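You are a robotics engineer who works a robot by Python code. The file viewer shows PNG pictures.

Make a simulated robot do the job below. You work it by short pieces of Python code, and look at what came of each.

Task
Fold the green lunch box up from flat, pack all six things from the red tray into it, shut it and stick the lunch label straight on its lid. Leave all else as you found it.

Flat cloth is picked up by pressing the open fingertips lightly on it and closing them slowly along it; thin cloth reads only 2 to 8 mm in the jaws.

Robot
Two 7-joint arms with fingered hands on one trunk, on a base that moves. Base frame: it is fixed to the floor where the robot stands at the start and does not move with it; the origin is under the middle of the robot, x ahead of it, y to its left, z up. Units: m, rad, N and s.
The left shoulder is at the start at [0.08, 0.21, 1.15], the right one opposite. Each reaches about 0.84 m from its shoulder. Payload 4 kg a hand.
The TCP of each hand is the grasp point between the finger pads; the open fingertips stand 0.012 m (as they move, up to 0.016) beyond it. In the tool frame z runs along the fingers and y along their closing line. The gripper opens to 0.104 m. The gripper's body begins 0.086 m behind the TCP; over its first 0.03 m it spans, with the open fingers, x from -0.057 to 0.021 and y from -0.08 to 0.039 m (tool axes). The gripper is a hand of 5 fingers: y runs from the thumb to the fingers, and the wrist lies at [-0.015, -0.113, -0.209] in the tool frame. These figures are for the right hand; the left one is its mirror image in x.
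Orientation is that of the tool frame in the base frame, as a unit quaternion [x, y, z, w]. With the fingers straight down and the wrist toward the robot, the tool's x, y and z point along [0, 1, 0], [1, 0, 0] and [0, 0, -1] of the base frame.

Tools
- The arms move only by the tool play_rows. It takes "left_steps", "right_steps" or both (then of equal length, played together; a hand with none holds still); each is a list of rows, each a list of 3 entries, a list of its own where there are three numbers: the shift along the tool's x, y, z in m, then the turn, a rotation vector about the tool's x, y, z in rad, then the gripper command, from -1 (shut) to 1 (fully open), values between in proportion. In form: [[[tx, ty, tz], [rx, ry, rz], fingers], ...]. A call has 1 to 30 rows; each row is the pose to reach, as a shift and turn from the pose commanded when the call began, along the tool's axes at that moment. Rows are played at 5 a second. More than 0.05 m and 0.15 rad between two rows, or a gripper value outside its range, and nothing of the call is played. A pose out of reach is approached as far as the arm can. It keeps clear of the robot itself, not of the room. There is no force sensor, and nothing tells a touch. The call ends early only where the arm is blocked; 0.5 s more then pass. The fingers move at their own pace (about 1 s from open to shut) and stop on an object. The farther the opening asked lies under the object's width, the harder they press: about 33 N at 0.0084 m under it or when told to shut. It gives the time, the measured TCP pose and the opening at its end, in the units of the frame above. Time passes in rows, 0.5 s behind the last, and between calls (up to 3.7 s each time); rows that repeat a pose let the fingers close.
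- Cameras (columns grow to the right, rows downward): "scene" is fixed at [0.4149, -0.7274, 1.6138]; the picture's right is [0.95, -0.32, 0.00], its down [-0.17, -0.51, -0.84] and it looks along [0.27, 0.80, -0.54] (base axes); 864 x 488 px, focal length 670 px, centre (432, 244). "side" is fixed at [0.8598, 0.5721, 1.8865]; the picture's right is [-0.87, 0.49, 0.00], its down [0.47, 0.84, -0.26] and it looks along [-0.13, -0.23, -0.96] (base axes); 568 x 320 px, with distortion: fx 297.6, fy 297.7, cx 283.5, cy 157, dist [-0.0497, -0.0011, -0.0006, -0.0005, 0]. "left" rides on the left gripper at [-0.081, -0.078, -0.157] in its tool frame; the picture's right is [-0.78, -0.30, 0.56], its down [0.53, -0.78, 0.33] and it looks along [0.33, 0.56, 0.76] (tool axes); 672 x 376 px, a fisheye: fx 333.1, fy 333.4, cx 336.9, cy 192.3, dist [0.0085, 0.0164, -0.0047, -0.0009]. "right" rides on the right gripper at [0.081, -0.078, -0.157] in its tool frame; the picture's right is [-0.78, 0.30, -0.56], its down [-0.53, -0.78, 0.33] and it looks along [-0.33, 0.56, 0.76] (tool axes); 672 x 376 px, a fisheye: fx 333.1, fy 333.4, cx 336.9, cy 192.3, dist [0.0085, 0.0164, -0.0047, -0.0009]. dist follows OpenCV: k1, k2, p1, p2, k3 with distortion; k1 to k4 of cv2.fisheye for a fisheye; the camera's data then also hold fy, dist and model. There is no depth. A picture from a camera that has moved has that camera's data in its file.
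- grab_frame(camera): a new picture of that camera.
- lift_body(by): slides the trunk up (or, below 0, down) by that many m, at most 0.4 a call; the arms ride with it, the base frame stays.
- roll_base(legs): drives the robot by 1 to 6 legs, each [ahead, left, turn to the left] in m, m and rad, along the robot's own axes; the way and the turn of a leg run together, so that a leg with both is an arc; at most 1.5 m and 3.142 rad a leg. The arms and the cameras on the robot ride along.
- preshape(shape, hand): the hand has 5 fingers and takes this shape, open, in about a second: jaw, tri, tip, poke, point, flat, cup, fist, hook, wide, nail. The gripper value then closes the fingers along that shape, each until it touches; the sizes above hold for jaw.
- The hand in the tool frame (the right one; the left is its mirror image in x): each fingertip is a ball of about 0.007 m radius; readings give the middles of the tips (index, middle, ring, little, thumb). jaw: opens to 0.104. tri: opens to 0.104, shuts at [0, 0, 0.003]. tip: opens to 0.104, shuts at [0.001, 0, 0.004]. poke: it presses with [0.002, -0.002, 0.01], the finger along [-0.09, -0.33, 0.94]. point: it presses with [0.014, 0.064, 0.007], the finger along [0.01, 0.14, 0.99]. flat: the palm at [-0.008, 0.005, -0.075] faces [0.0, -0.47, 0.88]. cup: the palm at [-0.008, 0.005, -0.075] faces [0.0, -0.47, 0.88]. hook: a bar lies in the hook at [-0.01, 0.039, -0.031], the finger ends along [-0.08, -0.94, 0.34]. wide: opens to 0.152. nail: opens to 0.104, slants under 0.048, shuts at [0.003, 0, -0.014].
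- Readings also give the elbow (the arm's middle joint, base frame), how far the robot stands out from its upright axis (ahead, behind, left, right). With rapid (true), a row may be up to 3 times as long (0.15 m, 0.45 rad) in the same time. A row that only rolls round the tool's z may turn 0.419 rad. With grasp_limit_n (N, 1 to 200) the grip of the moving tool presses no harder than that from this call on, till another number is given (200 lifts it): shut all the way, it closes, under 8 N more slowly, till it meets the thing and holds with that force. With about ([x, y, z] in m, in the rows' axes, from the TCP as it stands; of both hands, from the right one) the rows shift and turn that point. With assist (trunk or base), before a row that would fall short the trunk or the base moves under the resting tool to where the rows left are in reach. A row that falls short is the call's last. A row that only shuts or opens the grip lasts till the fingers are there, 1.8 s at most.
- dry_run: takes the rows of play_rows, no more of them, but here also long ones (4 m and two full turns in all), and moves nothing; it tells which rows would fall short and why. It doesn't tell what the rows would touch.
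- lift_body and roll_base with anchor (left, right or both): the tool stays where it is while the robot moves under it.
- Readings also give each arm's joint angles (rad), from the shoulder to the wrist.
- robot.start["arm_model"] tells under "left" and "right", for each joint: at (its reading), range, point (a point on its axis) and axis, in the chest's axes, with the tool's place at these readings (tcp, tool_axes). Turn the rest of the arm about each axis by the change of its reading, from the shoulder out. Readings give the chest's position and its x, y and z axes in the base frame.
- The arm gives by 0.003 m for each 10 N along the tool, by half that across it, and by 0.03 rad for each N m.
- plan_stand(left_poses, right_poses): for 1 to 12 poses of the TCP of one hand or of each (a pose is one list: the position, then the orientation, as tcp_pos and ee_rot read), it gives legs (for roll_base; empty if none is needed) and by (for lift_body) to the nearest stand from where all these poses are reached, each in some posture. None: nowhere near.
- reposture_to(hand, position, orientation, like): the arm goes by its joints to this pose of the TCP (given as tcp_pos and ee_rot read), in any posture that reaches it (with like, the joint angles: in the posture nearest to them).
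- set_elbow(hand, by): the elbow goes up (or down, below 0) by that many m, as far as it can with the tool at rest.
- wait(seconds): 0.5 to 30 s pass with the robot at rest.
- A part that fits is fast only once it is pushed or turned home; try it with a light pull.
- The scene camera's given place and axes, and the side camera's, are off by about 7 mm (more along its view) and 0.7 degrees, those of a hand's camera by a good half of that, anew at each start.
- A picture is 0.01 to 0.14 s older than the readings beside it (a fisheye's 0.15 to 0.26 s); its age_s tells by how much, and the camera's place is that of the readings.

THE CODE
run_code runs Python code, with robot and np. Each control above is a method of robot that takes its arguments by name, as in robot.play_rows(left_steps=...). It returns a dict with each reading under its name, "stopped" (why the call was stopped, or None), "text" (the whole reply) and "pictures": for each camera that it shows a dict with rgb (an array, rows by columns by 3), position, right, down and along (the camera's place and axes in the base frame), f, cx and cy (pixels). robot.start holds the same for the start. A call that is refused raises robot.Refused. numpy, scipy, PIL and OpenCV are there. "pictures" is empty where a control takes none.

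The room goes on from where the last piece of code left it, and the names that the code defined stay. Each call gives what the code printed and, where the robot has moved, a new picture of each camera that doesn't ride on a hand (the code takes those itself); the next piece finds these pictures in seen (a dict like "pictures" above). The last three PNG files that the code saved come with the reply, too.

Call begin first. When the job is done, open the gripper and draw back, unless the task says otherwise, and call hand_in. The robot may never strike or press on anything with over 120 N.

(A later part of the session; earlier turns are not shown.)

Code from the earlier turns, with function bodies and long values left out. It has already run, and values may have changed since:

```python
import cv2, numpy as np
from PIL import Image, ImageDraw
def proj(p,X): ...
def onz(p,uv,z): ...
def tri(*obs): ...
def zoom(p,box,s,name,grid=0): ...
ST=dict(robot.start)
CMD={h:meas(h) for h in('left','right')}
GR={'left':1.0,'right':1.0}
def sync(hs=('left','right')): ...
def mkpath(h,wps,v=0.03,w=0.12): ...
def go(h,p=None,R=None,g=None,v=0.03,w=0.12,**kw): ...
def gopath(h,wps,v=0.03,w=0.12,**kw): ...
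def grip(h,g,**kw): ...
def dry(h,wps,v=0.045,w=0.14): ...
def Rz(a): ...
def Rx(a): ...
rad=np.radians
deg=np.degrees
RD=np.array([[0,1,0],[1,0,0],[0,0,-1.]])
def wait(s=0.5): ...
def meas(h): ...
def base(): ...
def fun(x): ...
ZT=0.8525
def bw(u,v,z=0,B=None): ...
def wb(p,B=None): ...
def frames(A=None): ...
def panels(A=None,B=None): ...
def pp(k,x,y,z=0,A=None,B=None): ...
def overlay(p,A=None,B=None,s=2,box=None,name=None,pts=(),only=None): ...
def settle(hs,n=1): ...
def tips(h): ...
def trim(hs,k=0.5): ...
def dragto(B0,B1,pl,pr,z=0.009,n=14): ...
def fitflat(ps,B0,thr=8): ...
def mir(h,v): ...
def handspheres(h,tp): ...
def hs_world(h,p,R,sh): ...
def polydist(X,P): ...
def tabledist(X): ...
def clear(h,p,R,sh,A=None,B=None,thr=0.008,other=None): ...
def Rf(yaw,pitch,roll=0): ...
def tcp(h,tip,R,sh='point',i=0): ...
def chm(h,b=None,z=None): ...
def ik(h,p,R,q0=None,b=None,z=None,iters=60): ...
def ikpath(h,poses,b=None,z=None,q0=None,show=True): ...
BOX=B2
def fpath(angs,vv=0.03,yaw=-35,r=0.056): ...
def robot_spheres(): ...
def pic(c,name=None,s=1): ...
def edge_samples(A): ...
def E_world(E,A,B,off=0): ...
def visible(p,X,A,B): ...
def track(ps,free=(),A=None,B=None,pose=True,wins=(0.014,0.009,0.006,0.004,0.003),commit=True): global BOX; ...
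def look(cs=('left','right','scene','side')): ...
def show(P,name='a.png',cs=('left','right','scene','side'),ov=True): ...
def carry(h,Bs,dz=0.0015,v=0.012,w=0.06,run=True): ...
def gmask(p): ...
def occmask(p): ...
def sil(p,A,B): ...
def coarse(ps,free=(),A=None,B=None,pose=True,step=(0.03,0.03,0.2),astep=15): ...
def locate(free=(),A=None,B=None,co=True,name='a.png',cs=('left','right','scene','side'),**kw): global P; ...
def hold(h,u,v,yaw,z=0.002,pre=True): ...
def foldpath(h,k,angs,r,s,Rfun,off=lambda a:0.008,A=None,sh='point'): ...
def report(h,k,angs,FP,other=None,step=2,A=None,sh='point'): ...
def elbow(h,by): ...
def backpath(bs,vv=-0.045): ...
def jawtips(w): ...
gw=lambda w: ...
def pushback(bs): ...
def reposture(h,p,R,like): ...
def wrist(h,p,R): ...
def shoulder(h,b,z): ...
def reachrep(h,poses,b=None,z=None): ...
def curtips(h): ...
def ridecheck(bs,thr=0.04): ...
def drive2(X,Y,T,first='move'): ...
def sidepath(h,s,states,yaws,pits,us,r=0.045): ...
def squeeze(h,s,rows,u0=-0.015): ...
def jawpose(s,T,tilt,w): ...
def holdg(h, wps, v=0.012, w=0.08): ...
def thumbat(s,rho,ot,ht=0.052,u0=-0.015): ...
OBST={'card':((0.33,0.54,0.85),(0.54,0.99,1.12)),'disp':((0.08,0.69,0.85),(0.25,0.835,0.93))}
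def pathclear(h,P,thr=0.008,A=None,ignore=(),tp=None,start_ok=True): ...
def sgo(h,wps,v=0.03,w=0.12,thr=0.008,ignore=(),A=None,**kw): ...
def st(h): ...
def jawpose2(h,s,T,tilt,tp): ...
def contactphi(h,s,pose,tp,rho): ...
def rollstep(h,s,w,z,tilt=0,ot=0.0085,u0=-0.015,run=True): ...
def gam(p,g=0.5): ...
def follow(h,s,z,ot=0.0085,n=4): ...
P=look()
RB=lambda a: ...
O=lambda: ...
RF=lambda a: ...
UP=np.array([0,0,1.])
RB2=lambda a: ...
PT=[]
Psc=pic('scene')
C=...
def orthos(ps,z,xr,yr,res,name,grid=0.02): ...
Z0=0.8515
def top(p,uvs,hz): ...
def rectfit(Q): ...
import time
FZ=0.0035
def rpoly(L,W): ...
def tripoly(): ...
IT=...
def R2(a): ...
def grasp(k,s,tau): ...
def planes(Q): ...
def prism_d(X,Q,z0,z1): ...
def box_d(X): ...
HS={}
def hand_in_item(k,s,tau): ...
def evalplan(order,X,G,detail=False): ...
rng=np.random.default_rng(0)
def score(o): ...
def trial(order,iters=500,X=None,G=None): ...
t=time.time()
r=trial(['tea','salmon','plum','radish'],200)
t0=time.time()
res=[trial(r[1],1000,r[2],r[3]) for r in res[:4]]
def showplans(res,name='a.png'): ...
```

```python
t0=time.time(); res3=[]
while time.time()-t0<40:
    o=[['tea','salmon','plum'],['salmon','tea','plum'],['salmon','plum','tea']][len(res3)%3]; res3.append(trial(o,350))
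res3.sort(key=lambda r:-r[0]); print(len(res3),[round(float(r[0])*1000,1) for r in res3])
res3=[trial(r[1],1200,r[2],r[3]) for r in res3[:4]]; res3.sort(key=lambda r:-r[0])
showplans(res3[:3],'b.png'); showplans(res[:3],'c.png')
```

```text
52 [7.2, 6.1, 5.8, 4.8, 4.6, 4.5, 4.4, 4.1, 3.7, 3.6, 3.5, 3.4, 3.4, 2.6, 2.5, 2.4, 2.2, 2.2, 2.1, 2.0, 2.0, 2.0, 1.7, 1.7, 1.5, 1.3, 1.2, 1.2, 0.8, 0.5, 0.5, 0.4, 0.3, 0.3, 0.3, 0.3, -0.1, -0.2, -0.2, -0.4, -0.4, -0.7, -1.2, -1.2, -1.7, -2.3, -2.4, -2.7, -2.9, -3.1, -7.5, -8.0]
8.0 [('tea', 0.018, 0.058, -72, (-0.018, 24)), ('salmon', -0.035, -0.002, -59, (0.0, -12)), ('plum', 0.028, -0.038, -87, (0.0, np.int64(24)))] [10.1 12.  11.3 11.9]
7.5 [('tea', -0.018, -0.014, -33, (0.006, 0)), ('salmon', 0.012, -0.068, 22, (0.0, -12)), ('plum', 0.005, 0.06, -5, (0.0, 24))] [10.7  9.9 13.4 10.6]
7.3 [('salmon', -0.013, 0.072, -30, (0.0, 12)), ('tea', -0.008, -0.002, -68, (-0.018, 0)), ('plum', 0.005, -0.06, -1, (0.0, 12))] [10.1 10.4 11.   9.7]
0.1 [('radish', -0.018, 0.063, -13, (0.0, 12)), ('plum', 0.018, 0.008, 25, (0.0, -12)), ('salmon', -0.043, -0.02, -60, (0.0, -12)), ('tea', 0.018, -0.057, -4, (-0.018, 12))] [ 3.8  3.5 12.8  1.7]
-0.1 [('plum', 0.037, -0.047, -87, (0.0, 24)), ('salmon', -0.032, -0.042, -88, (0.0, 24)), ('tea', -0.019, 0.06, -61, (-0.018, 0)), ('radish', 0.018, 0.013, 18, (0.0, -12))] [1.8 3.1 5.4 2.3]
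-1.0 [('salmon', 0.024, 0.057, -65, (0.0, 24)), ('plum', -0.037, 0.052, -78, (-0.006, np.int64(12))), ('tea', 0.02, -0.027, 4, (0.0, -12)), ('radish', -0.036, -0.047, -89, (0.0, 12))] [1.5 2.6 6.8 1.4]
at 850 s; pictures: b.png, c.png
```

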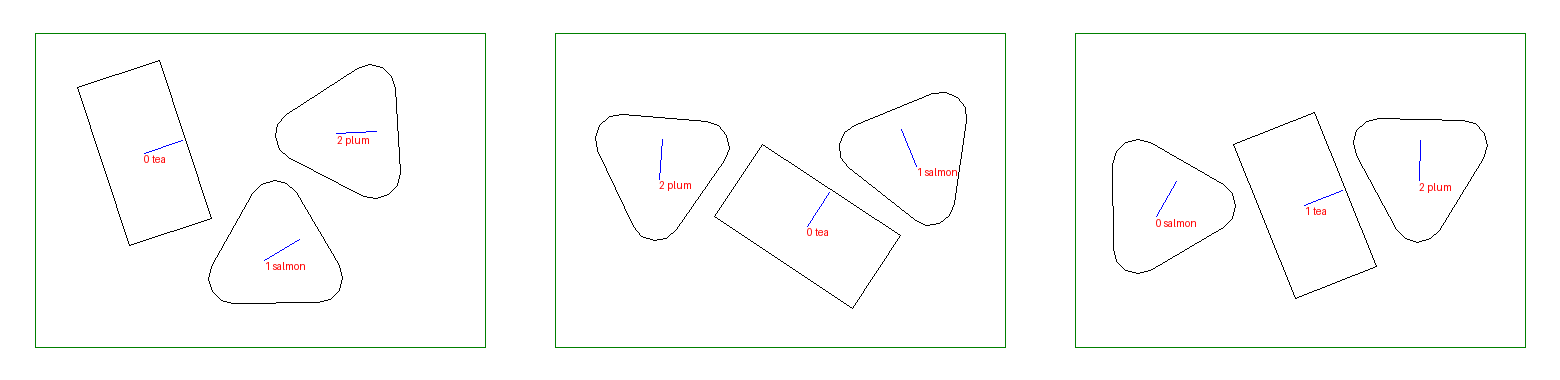

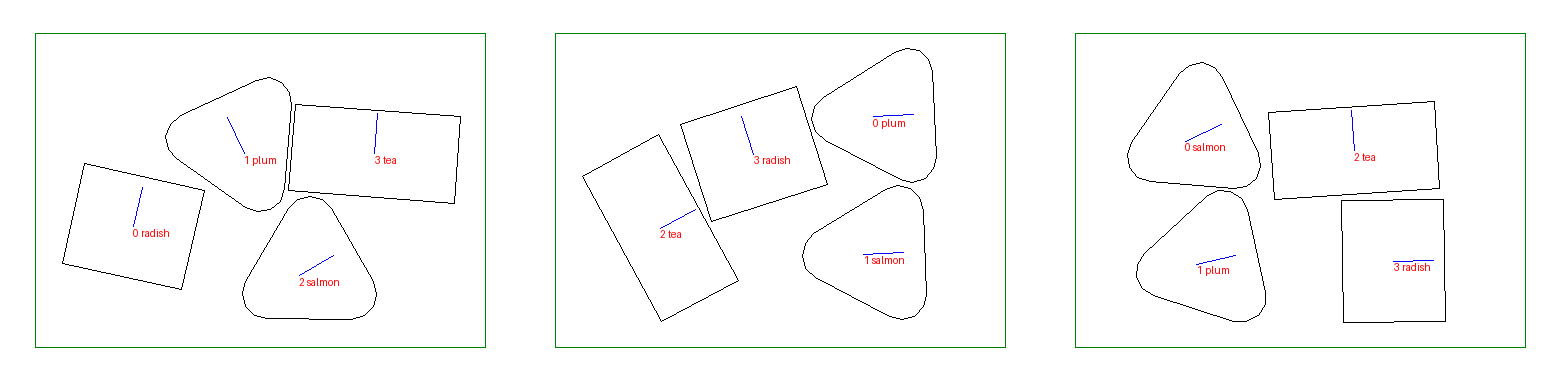

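```python
IT['tea']['hz']=0.031; HS.clear()
order=['salmon','plum','jelly','tea']
X=np.array([[0.028,0.048,rad(-80)],[-0.036,0.048,rad(-85)],[-0.024,-0.05,0],[0.019,-0.05,0]]); G=[(0,24),(0,12),(-0.008,0),(-0.008,0)]
print((evalplan(order,X,G)*1000).round(1))
def refine(order,X,G,iters=1500):
    X0=X.copy(); f=lambda X:score(evalplan(order,X,G))-0.004*((X-X0)[:,2]**2).sum(); best=f(X)
    for it in range(iters):
        X2=X.copy(); i=rng.integers(len(order)); sc=10**rng.uniform(-3.3,-2); X2[i]+=rng.normal(size=3)*[sc,sc,sc*15]; s_=f(X2)
        if s_>best: best,X=s_,X2
    return best,order,X,G
rs=[refine(order,X,G,1200),refine(order,X,[(0,24),(0,0),(-0.008,0),(-0.008,0)],1200),refine(order,X,[(0,30),(0,12),(-0.008,0),(-0.008,0)],1200)]
showplans(rs,'a.png')
for r in rs: print((evalplan(r[1],r[2],r[3])*1000).round(1))
```

```text
[[   5.8   14.3 9000.  9000. ]
 [   4.3    1.2    5.3    0.1]
 [   8.5   15.7   22.8   28.7]
 [   2.5   12.5    0.5    8.5]]
0.0 [('salmon', 0.033, 0.047, -86, (0, 24)), ('plum', -0.032, 0.023, -84, (0, 12)), ('jelly', -0.027, -0.057, 0, (-0.008, 0)), ('tea', 0.015, -0.054, 0, (-0.008, 0))] [4.9 5.8 0.5 4.9]
0.0 [('salmon', 0.031, 0.048, -83, (0, 24)), ('plum', -0.033, 0.022, -82, (0, 0)), ('jelly', -0.025, -0.058, 0, (-0.008, 0)), ('tea', 0.015, -0.053, 0, (-0.008, 0))] [4.9 5.6 0.5 4.9]
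0.1 [('salmon', 0.036, 0.047, -85, (0, 30)), ('plum', -0.033, 0.027, -82, (0, 12)), ('jelly', -0.026, -0.054, 0, (-0.008, 0)), ('tea', 0.015, -0.05, 0, (-0.008, 0))] [5.3 5.5 0.5 5.3]
[[   4.9   10.9 9000.  9000. ]
 [  17.7    5.8   25.7    4.9]
 [   5.8    9.1   11.2    9.8]
 [   6.8    8.9    0.5    6.7]]
[[   4.9   12.1 9000.  9000. ]
 [  15.     5.6   22.1    4.9]
 [   7.1    8.    12.     9.1]
 [   6.5    9.4    0.5    5.9]]
[[   5.3    8.1 9000.  9000. ]
 [  15.7    5.5   21.6    5.3]
 [   6.9   11.3   13.6   10.9]
 [   6.4   12.5    0.5    5.9]]
at 850 s; pictures: a.png
```

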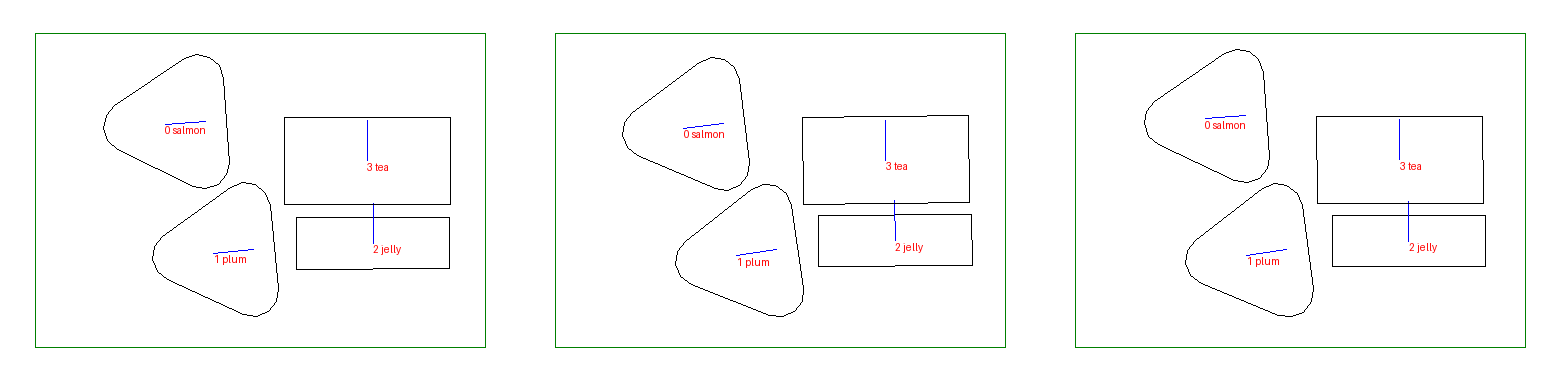

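```python
IT['tea']['hz']=0.032; HS.clear()
PLAN={'salmon':(0.035,0.047,-85,0,28),'plum':(-0.033,0.028,-82,0,12),'jelly':(-0.026,-0.054,0,-0.008,0),'tea':(0.015,-0.051,0,-0.008,0)}
POSE={k:np.array([*IT[k]['c'],Z0+FZ,rad(IT[k]['a'])]) for k in IT}     # x,y,z of bottom,yaw
def ipoly(k,q=None): q=POSE[k] if q is None else q; return IT[k]['P']@R2(q[3]).T+q[:2]
def gpose(k,q,s,tau): p,R=grasp(k,s,tau); return q[:3]+Rz(q[3])@p,Rz(q[3])@R
TRAY=np.array([[0.052,1.172],[0.069,0.872],[0.306,0.880],[0.292,1.190]])
def iclear(h,p,R,tp,skip=(),thr=0.008):
    S,N=hs_world(h,p,R,tp); out={}
    ds={k:prism_d(S[:,:3],ipoly(k),POSE[k][2],POSE[k][2]+IT[k]['H']) for k in IT if k not in skip}
    n,d=planes(TRAY); a=(S[:,:2]@n.T-d).max(1); ds['rim']=np.hypot(np.maximum(np.abs(a+0.003)-0.003,0),np.maximum(S[:,2]-Z0-0.012,0)); ds['floor']=np.where(a<0,S[:,2]-Z0-FZ,9)
    for k,(lo,hi) in OBST.items(): d=np.maximum(np.array(lo)-S[:,:3],S[:,:3]-np.array(hi)); ds[k]=np.linalg.norm(np.maximum(d,0),axis=1)+np.minimum(d.max(1),0)
    for k,d in ds.items():
        d=d-S[:,3]
        if d.min()<thr: out[k]=(round(float(d.min())*1000,1),str(N[d.argmin()]))
    return out
def drawitems(p,s=2,ks=None,box=None,g=0.8):
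    im=Image.fromarray(gam(p,g)['rgb']); box=box or (0,0,im.width,im.height); im=im.crop(box); im=im.resize((int(im.width*s),int(im.height*s)),Image.BICUBIC); d=ImageDraw.Draw(im)
    for k in (ks or IT):
        Q=ipoly(k); Q=np.vstack([np.linspace(a,b,4) for a,b in zip(Q,np.roll(Q,-1,0))])
        for z,c in((IT[k]['H'],'cyan'),(0,'blue')):
            X=np.c_[Q,np.full(len(Q),POSE[k][2]+z)]
            if ((X-p['position'])@p['along']).min()<0.02: continue
            uv=(proj(p,X)-box[:2]+0.5)*s; d.line([tuple(x) for x in uv],fill=c)
    return im
def stack(ims,name,cols=2):
    w=max(i.width for i in ims); hh=max(i.height for i in ims); S=Image.new('RGB',(w*min(cols,len(ims)),hh*((len(ims)+cols-1)//cols)))
    for j,i in enumerate(ims): S.paste(i,((j%cols)*w,(j//cols)*hh))
    S.save(name)
for k,(u,v,a,s,tau) in PLAN.items():
    p,R=gpose(k,POSE[k],s,tau); print(k,np.round(p,3),iclear('left',p,R,jawtips(IT[k]['w']+0.018))); reachrep('left',[(p,R),(p+0.1*UP,R)])
k='salmon'; h='left'; p,R=gpose(k,POSE[k],*PLAN[k][3:])
wps=[(p+0.09*UP,R,gw(IT[k]['w']+0.02))]; r=dry(h,wps+[(p,R)]); assert 'every row is in reach' in r['text']
sgo(h,wps,v=0.04,thr=0.015); go(h,p+0.05*UP,R,v=0.02); trim(h); wait(0.5); print(ST['left_joint angles'])
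drawitems(pic('left')).save('a.png')
```

```text
salmon [0.231 1.027 0.874] {'floor': (4.4, 'f0t')}
left shoulder-wrist 0.48..0.52 wrist ahead 0.54..0.54 left 0.19..0.19 z 1.07..1.17
plum [0.104 1.129 0.874] {'rim': (2.9, 'tht'), 'floor': (5.5, 'f0t')}
left shoulder-wrist 0.42..0.45 wrist ahead 0.45..0.45 left 0.38..0.38 z 1.08..1.18
jelly [0.105 1.048 0.869] {'wipe': (0.9, 'f0t'), 'plum': (-5.9, 'tht'), 'floor': (0.1, 'f1t')}
left shoulder-wrist 0.51..0.54 wrist ahead 0.56..0.56 left 0.37..0.37 z 1.08..1.18
tea [0.207 0.925 0.887] {}
left shoulder-wrist 0.56..0.59 wrist ahead 0.64..0.64 left 0.24..0.24 z 1.10..1.20
every row is in reach
left fingertips at the last pose, as now bent (base frame): [[0.704, 0.83, 0.869], [0.705, 0.845, 0.876], [0.705, 0.858, 0.887], [0.705, 0.863, 0.913], [0.586, 0.842, 0.873]]
left at [0.2298 1.027  0.963 ] err mm [-1.5 -0.2 -1. ] ang 0.007 open 0.0787 t 852.3
left at [0.2305 1.027  0.9209] err mm [-0.8 -0.3 -3.1] ang 0.007 open 0.0794 t 853.2
[0.422, 1.485, -2.161, 1.07, 0.808, -0.674, 0.803]
at 855 s; pictures: scene, side, a.png
```

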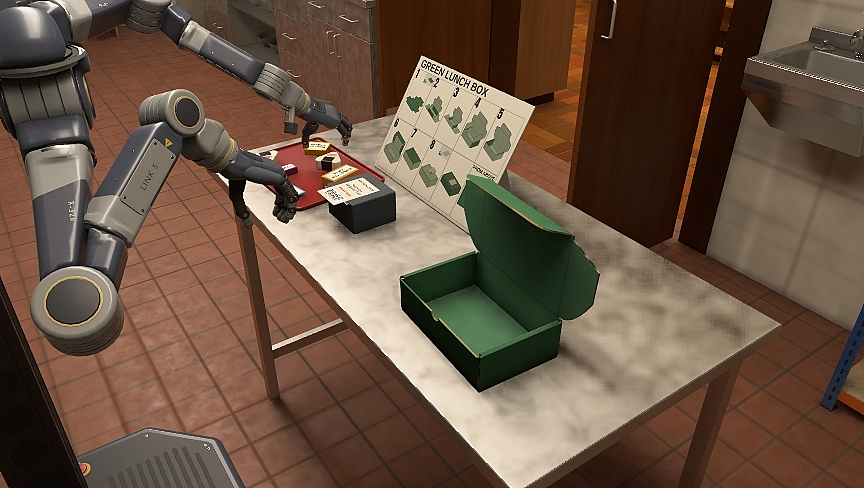

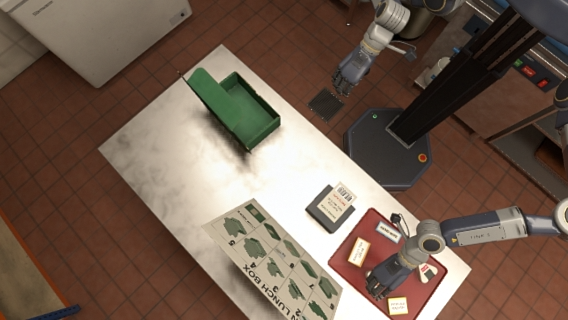

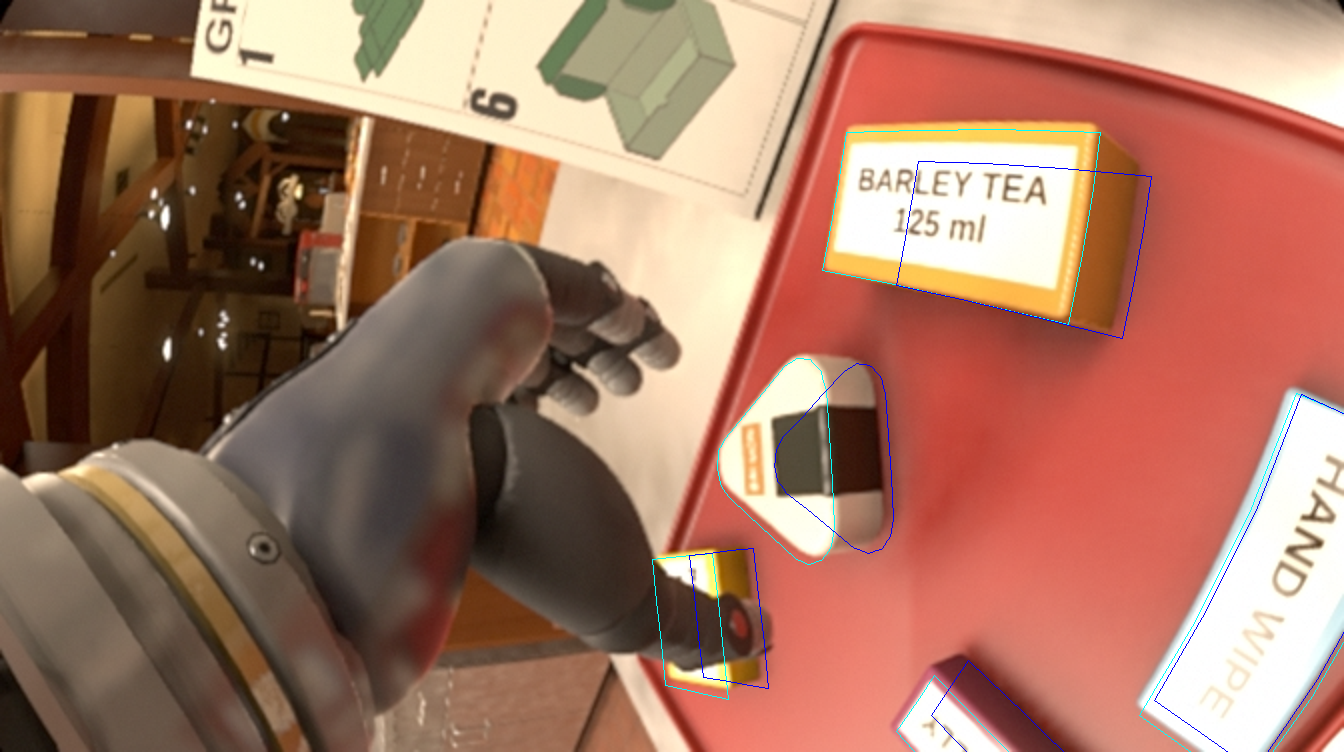

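```python
pa=pic('left'); zoom(gam(pa,0.7),(480,40,600,190),6,'a.png',grid=10); zoom(gam(PT[1],0.7),(385,15,490,120),8,'b.png',grid=10); zoom(gam(PT[0],0.7),(425,0,525,50),8,'c.png',grid=10);
```

```text
at 855 s; pictures: a.png, b.png, c.png
```

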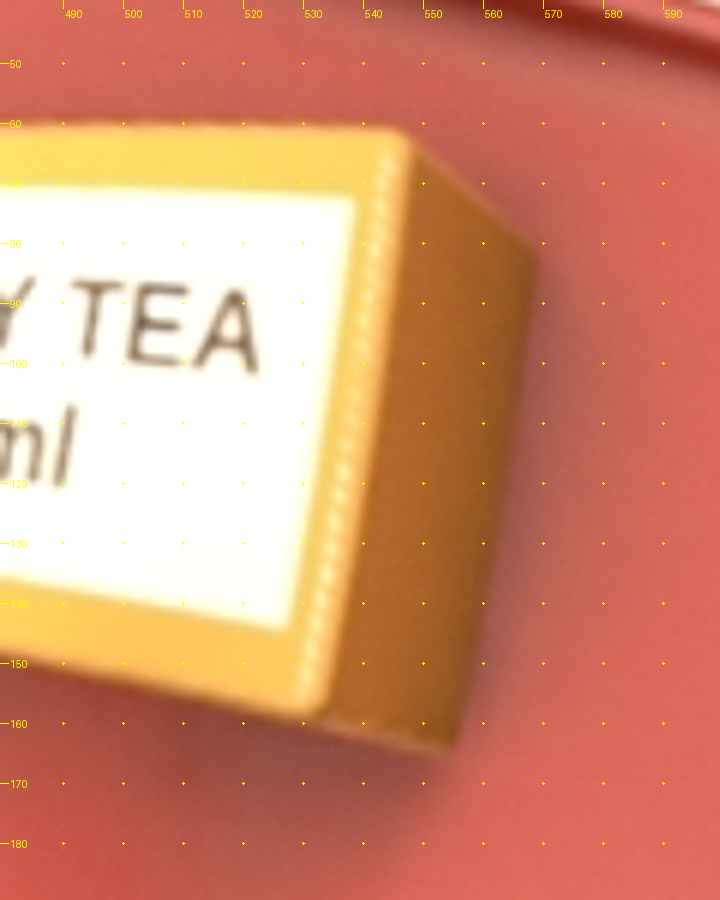

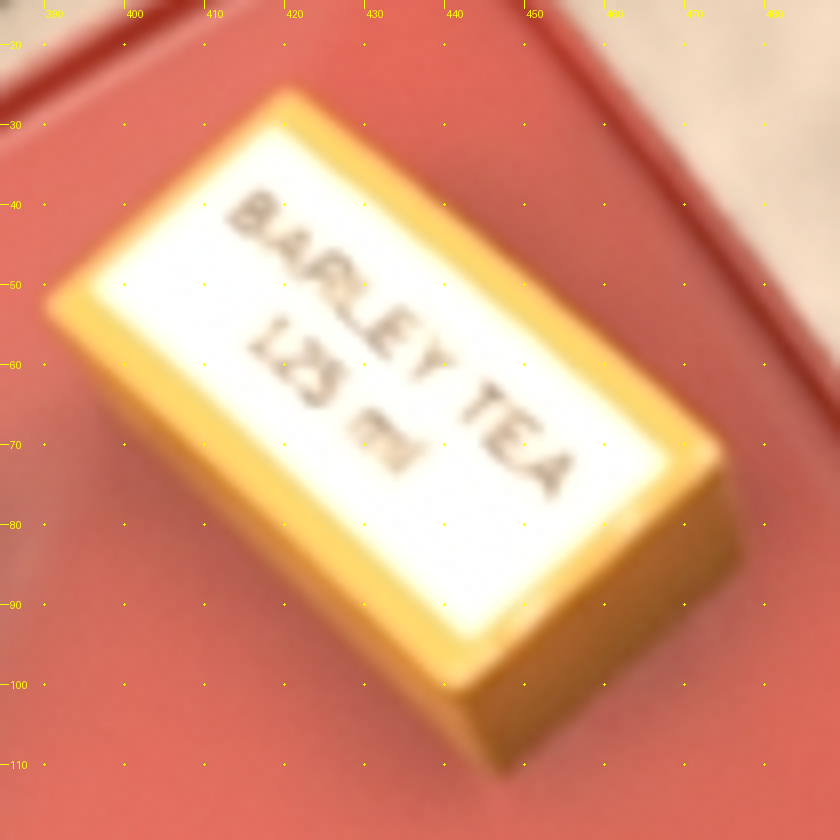

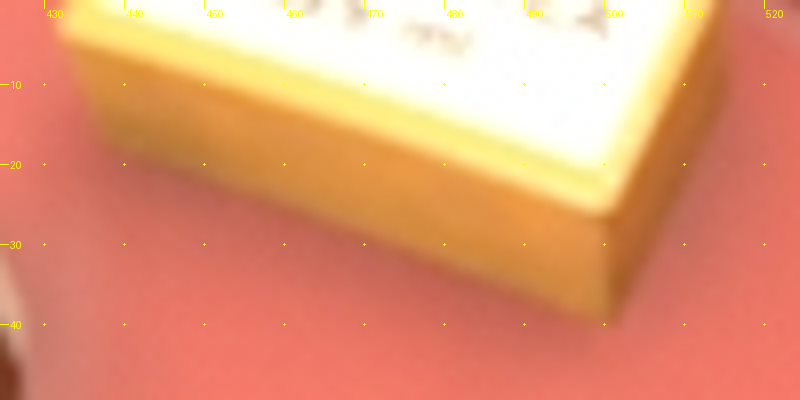

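```python
for nm,obs in [('bottom',((pa,(555.5,165.5)),(PT[1],(447.3,111.5)),(PT[0],(501.5,40)))),('top label',((pa,(527.5,144.5)),(PT[1],(443,94.5)),(PT[0],(498.8,21.3)))),('bottom2',((pa,(569.8,82)),(PT[1],(478,84)))),('top label2',((pa,(538.5,72.5)),(PT[1],(468.5,71.8))))]:
    X,e=tri(*obs); print(nm,np.round(X-[0,0,Z0],4),e)
```

```text
bottom [0.1695 0.9355 0.0084] [0.0004, 0.0002, 0.0003]
top label [0.1755 0.9316 0.0359] [0.0008, 0.0006, 0.0005]
bottom2 [0.1815 0.8937 0.011 ] [0.0, 0.0]
top label2 [0.1721 0.9021 0.0604] [0.0001, 0.0001]
at 855 s; pictures: none, as the robot has not moved
```

```python
FZ=0.0055
for k in IT: IT[k]['H']-=0.002; POSE[k][2]=Z0+FZ
IT['tea']['H']=0.0315; IT['tea']['hz']=0.029; IT['salmon']['hz']=IT['plum']['hz']=0.018; HS.clear()
HELD={}
def take(k,s,tau,N=7,h='left'):
    p,R=gpose(k,POSE[k],s,tau); print(iclear(h,p,R,curtips(h),skip=()))
    go(h,p,R,v=0.012,verbose=False); trim(h); print('err',((meas(h)[0]-p)*1000).round(1))
    grip(h,-1,grasp_limit_n=N,verbose=False); 
    for i in range(6):
        o=ST[h+'_opening']; wait(0.7)
        if abs(ST[h+'_opening']-o)<0.0007: break
    print('opening',ST[h+'_opening'],'tips in item',np.round((np.array(tips(h))-POSE[k][:3])@Rz(POSE[k][3]),4).tolist())
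    m=meas(h); HELD.update(k=k,t=m[1].T@(POSE[k][:3]-m[0]),R=m[1].T@Rz(POSE[k][3]))
    ims=[drawitems(pic(h),1.2)]
    go(h,p+0.03*UP,R,v=0.008,verbose=False); wait(0.5); inhand(h); print('opening',ST[h+'_opening']); ims.append(drawitems(pic(h),1.2)); stack(ims,'a.png')
def inhand(h='left'):
    m=meas(h); k=HELD['k']; Rk=m[1]@HELD['R']; POSE[k]=np.r_[m[0]+m[1]@HELD['t'],np.arctan2(Rk[1,0],Rk[0,0])]
take('salmon',*PLAN['salmon'][3:])
```

```text
{'floor': (4.2, 'f0t')}
err [-0.8  0.2 -0.4]
opening 0.0569 tips in item [[0.0358, -0.0027, 0.0113], [0.0362, 0.0117, 0.0193], [0.029, 0.0251, 0.0309], [0.0314, 0.0316, 0.0482], [-0.0371, 0.001, 0.0157]]
opening 0.0569
at 862 s; pictures: scene, side, a.png
```

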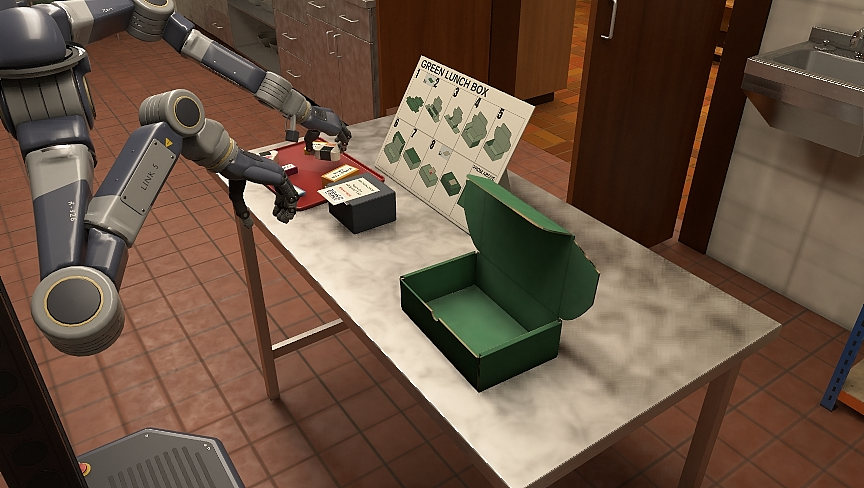

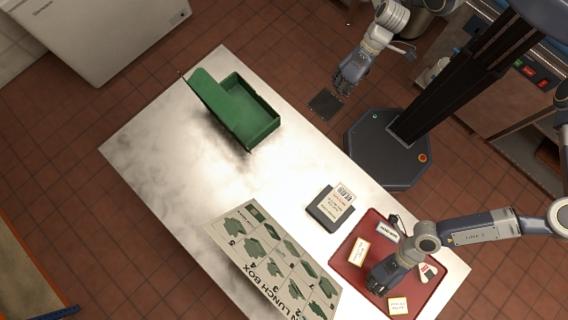

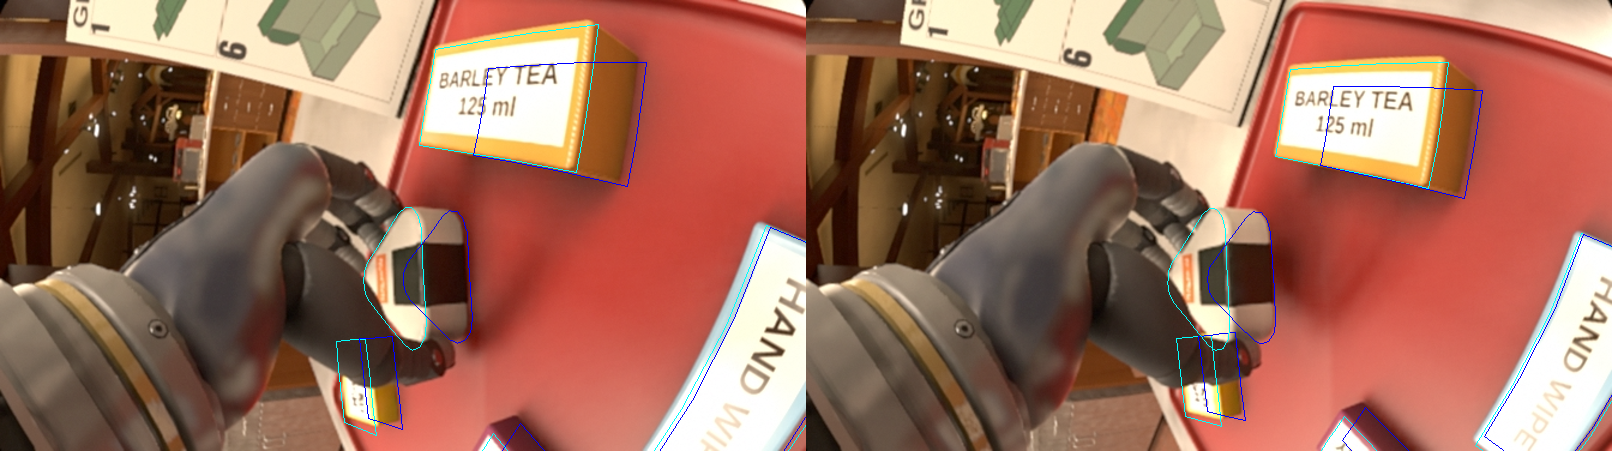

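```python
OBST['disp']=((0.04,0.68,0.85),(0.25,0.84,0.95))
def ride(X,Y,T=0):
    b=base(); d=np.array([X-b[0],Y-b[1],0])
    for h in CMD:
        for t in np.linspace(0,1,15):
            o=iclear(h,meas(h)[0]+t*d,meas(h)[1],curtips(h),skip=(HELD.get('k'),),thr=0.02); assert not o,(h,t,o)
    drive2(X,Y,T)
def tocarry(yaw,tau,h='left',z=0.16):
    b=base(); p,R=CMD[h]; Rc=Rz(rad(yaw))@Rx(rad(tau))@RD
    wps=[(np.r_[p[:2],ZT+0.125],R),(np.array([b[0]+0.46,b[1]+0.19,ZT+z]),Rc)]
    if p[2]>ZT+0.12: wps=wps[1:]
    r=dry(h,wps); assert 'every row is in reach' in r['text']
    sgo(h,wps,v=0.03,w=0.12,thr=0.004); print(ST[h+'_joint angles'])
def target(k,u,v,a,z=0.0015):
    q=np.r_[bw(u,v,z),BOX[2]+rad(a)]; R=Rz(q[3])@HELD['R'].T; return q[:3]-R@HELD['t'],R
def over(k,u,v,a,z=0.0015,h='left',dz=0.088):
    p,R=target(k,u,v,a,z); up=np.array([0,0,max(dz-z,0.03)]); l=wb(p+up)
    wps=[(bw(-0.085,l[1],max(l[2]+0.01,0.11)),R),(p+up,R)]; reachrep(h,wps+[(p,R)])
    for dd in (0,0.03,0.06): print(dd,clear(h,p+dd*UP,R,jawtips(IT[k]['w']+0.008),thr=0.01),iclear(h,p+dd*UP,R,jawtips(IT[k]['w']+0.008),skip=(k,)))
    r=dry(h,wps+[(p,R)]); assert 'every row is in reach' in r['text']
    bad=pathclear(h,mkpath(h,wps,0.012,0.08),0.006,tp=curtips(h)); assert not bad,bad
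    gopath(h,wps,v=0.025); trim(h); inhand(h); print(ST[h+'_joint angles'])
def look4(ks=None,name='a.png'):
    global P
    wait(0.5); P=look(); ims=[]
    for c,box,s in(('left',None,800/672),('right',None,800/672),('scene',(370,240,620,400),3.2),('side',(170,55,300,165),4.6)):
        ims.append(drawitems(P[c],s,ks,box,0.7))
    stack(ims,name)
tocarry(-75,28); ride(-0.43,0.17); inhand()
locate(['F','B','lid'],co=False,name=None)
over('salmon',*PLAN['salmon'][:3]); look4(['salmon'])
```

```text
every row is in reach
left fingertips at the last pose, as now bent (base frame): [[0.46, 0.708, 1.006], [0.473, 0.714, 1.014], [0.481, 0.726, 1.026], [0.488, 0.729, 1.043], [0.427, 0.772, 1.01]]
left at [0.0126 0.9914 1.0144] err mm [1.5 2.  1.9] ang 0.005 open 0.0564 t 866.9
[0.998, 0.382, -0.871, 2.0, 0.833, -1.557, -1.257]
ride: clear
base [-0.4271  0.1801  0.0025] None
BOX [ 0.1545  0.2966 -0.0541] {'F': 85.9, 'B': 86.9, 'lid': 0.3} res 0.31 [235, 95, 254, 345]
left shoulder-wrist 0.36..0.51 wrist ahead 0.41..0.53 left 0.27..0.28 z 1.06..1.16
0 base:f0t 3 | B:f3t 5 | Li:thp 7 | table:f0t 5 {}
0.03 B:f3t 9 | lid:f3t 6 | Li:thp 8 {}
0.06 lid:f3t 8 {}
every row is in reach
left fingertips at the last pose, as now bent (base frame): [[0.804, 0.134, 0.865], [0.818, 0.138, 0.873], [0.829, 0.147, 0.884], [0.835, 0.149, 0.901], [0.786, 0.204, 0.868]]
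!!! STOPPED: stopped in row 1 (right hand): the arm was blocked (arm near the robot's body); the commanded pose is now the measured one ["stopped in row 1 (right hand): the arm was blocked (arm near the robot's body); the commanded pose is now the measured one"]
Traceback (most recent call last):
  File "code137", line 31, in <module>
    over('salmon',*PLAN['salmon'][:3]); look4(['salmon'])
    ~~~~^^^^^^^^^^^^^^^^^^^^^^^^^^^^^^
  File "code137", line 22, in over
    gopath(h,wps,v=0.025); trim(h); inhand(h); print(ST[h+'_joint angles'])
    ~~~~~~^^^^^^^^^^^^^^^
  File "code5", line 42, in gopath
    def gopath(h,wps,v=0.03,w=0.12,**kw): return play({h:mkpath(h,wps,v,w)},**kw)
                                                 ~~~~^^^^^^^^^^^^^^^^^^^^^^^^^^^^
  File "code9", line 11, in play
    print('!!! STOPPED:',r['stopped'],odd); sync(list(paths)); raise RuntimeError('move ended early')
                                                               ^^^^^^^^^^^^^^^^^^^^^^^^^^^^^^^^^^^^^^
RuntimeError: move ended early
at 873 s; pictures: scene, side
```

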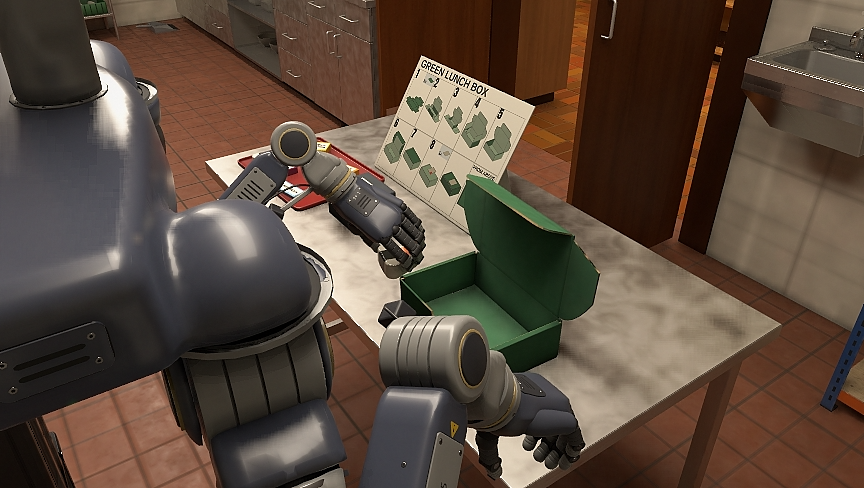

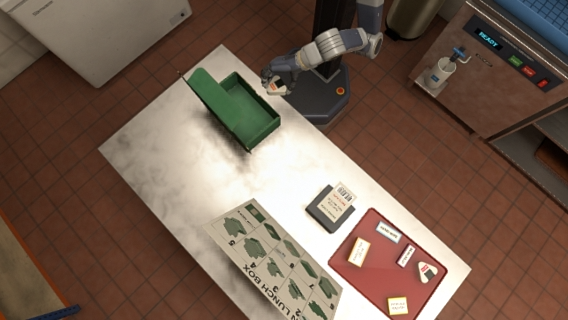

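```python
sync(); print(ST['right_joint angles'],ST['left_joint angles'],meas('right')[0],meas('left')[0],GR,ST['left_opening'])
h='right'; b=base(); wps=[(np.array([b[0]+0.35,b[1]-0.42,0.96]),Rz(rad(10))@RD)]; reachrep(h,wps); dry(h,wps)
sgo(h,wps,v=0.03,thr=0.02); print(ST['right_joint angles'])
```

```text
[1.681, 0.918, -1.587, 2.536, 0.723, -1.562, 0.616] [1.051, 0.347, -0.859, 2.037, 0.852, -1.59, -1.295] [-0.0865 -0.0716  1.0528] [0.033  0.3729 1.0162] {'left': -1.0, 'right': -0.3076923076923077} 0.056
right shoulder-wrist 0.32..0.32 wrist ahead 0.24..0.24 left -0.45..-0.45 z 1.17..1.17
every row is in reach
right fingertips at the last pose, as now bent (base frame): [[0.715, -0.447, 0.955], [0.723, -0.463, 0.955], [0.73, -0.477, 0.959], [0.739, -0.49, 0.971], [0.671, -0.474, 0.955]]
right at [-0.0751 -0.2347  0.9585] err mm [ 1.9  5.1 -1.5] ang 0.007 open 0.0333 t 875.5
[1.794, 1.778, -2.239, 1.977, 1.588, -0.223, -0.115]
at 876 s; pictures: scene, side
```

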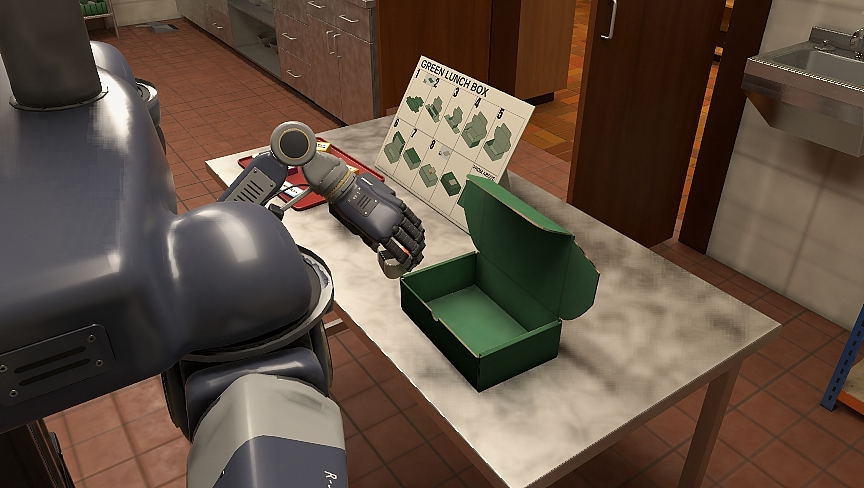

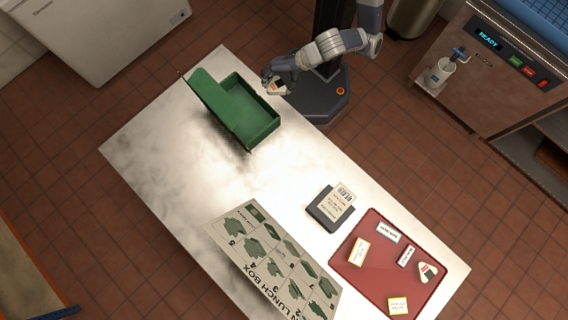

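```python
elbow('left',0.12); sync(['left'])
over('salmon',0.034,0.046,-85); look4(['salmon'])
```

```text
left elbow [-0.3313  0.6381  1.1237] [1.412, 0.977, -1.585, 2.039, 1.178, -1.025, -0.935]
left shoulder-wrist 0.36..0.51 wrist ahead 0.41..0.53 left 0.27..0.28 z 1.06..1.16
0 base:f0t 3 | B:f3t 6 | Li:thp 8 | table:f0t 5 {}
0.03 lid:f3t 7 | Li:thp 9 {}
0.06 lid:f3t 9 {}
every row is in reach
left fingertips at the last pose, as now bent (base frame): [[0.802, 0.133, 0.865], [0.817, 0.137, 0.873], [0.828, 0.146, 0.884], [0.834, 0.147, 0.901], [0.785, 0.203, 0.868]]
left at [0.1907 0.3442 0.9564] err mm [-0.5  2.5 -2. ] ang 0.006 open 0.0567 t 880.0
[0.81, 1.042, -1.36, 1.241, 1.543, -0.944, -1.513]
at 882 s; pictures: scene, side, a.png
```

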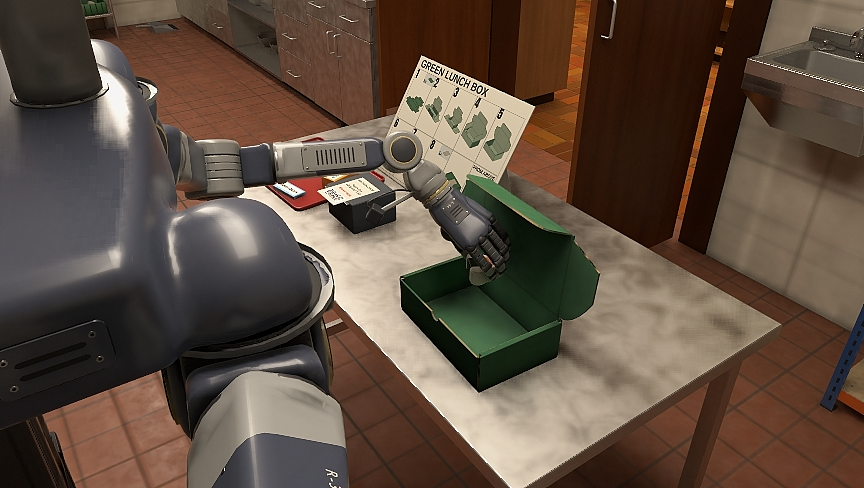

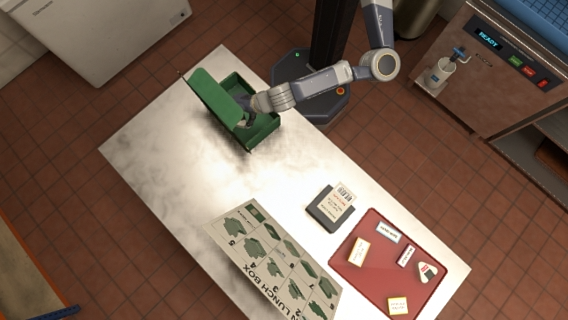

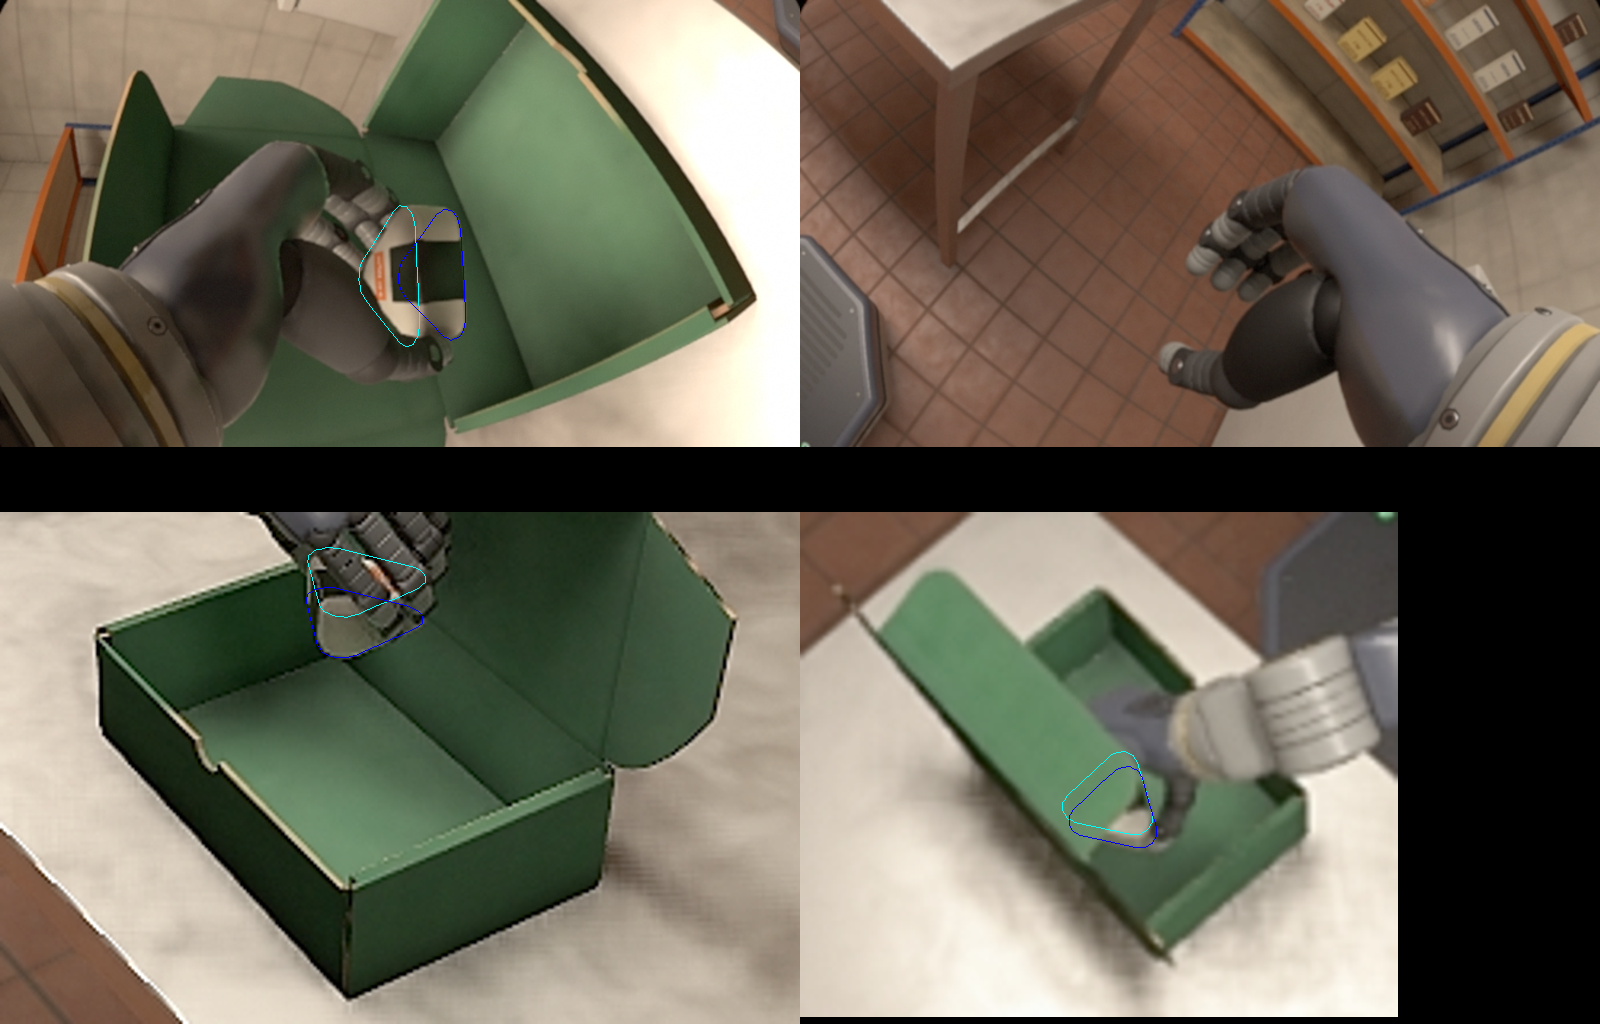

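```python
def put(k,u,v,a,z=0.002,h='left',extra=0.012):
    p,R=target(k,u,v,a,z)
    go(h,p+0.012*UP,R,v=0.015,verbose=False); trim(h); e=meas(h)[0]-(p+0.012*UP); print('err',(e*1000).round(1))
    go(h,p,R,v=0.005,verbose=False); wait(0.5); inhand(h); print('err',((meas(h)[0]-p)*1000).round(1),'item',wb(POSE[k][:3]).round(4))
    POSE[k][2]=ZT+z; HELD.clear()
    grip(h,gw(ST[h+'_opening']+extra),verbose=False); wait(0.7); print('opening',ST[h+'_opening'])
    l=wb(p); zt=max(l[2]+0.03,0.105)
    gopath(h,[(bw(l[0],l[1],zt),R)],v=0.015,verbose=False)
    sgo(h,[(bw(-0.09,l[1],0.125),R)],v=0.025,thr=0.004)
put('salmon',0.034,0.046,-85); locate(['F','B','lid'],co=False,name=None); look4(['salmon'])
```

```text
err [ 0.9  0.6 -1. ]
err [-0.1  0.4  2. ] item [0.034  0.0463 0.004 ]
opening 0.0685
left at [0.0692 0.348  0.9773] err mm [ 2.  -0.5 -0.2] ang 0.001 open 0.0685 t 891.3
BOX [ 0.1536  0.2959 -0.0514] {'F': 86.6, 'B': 86.3, 'lid': 1.0} res 0.46 [263, 369, 340]
at 892 s; pictures: scene, side, a.png
```

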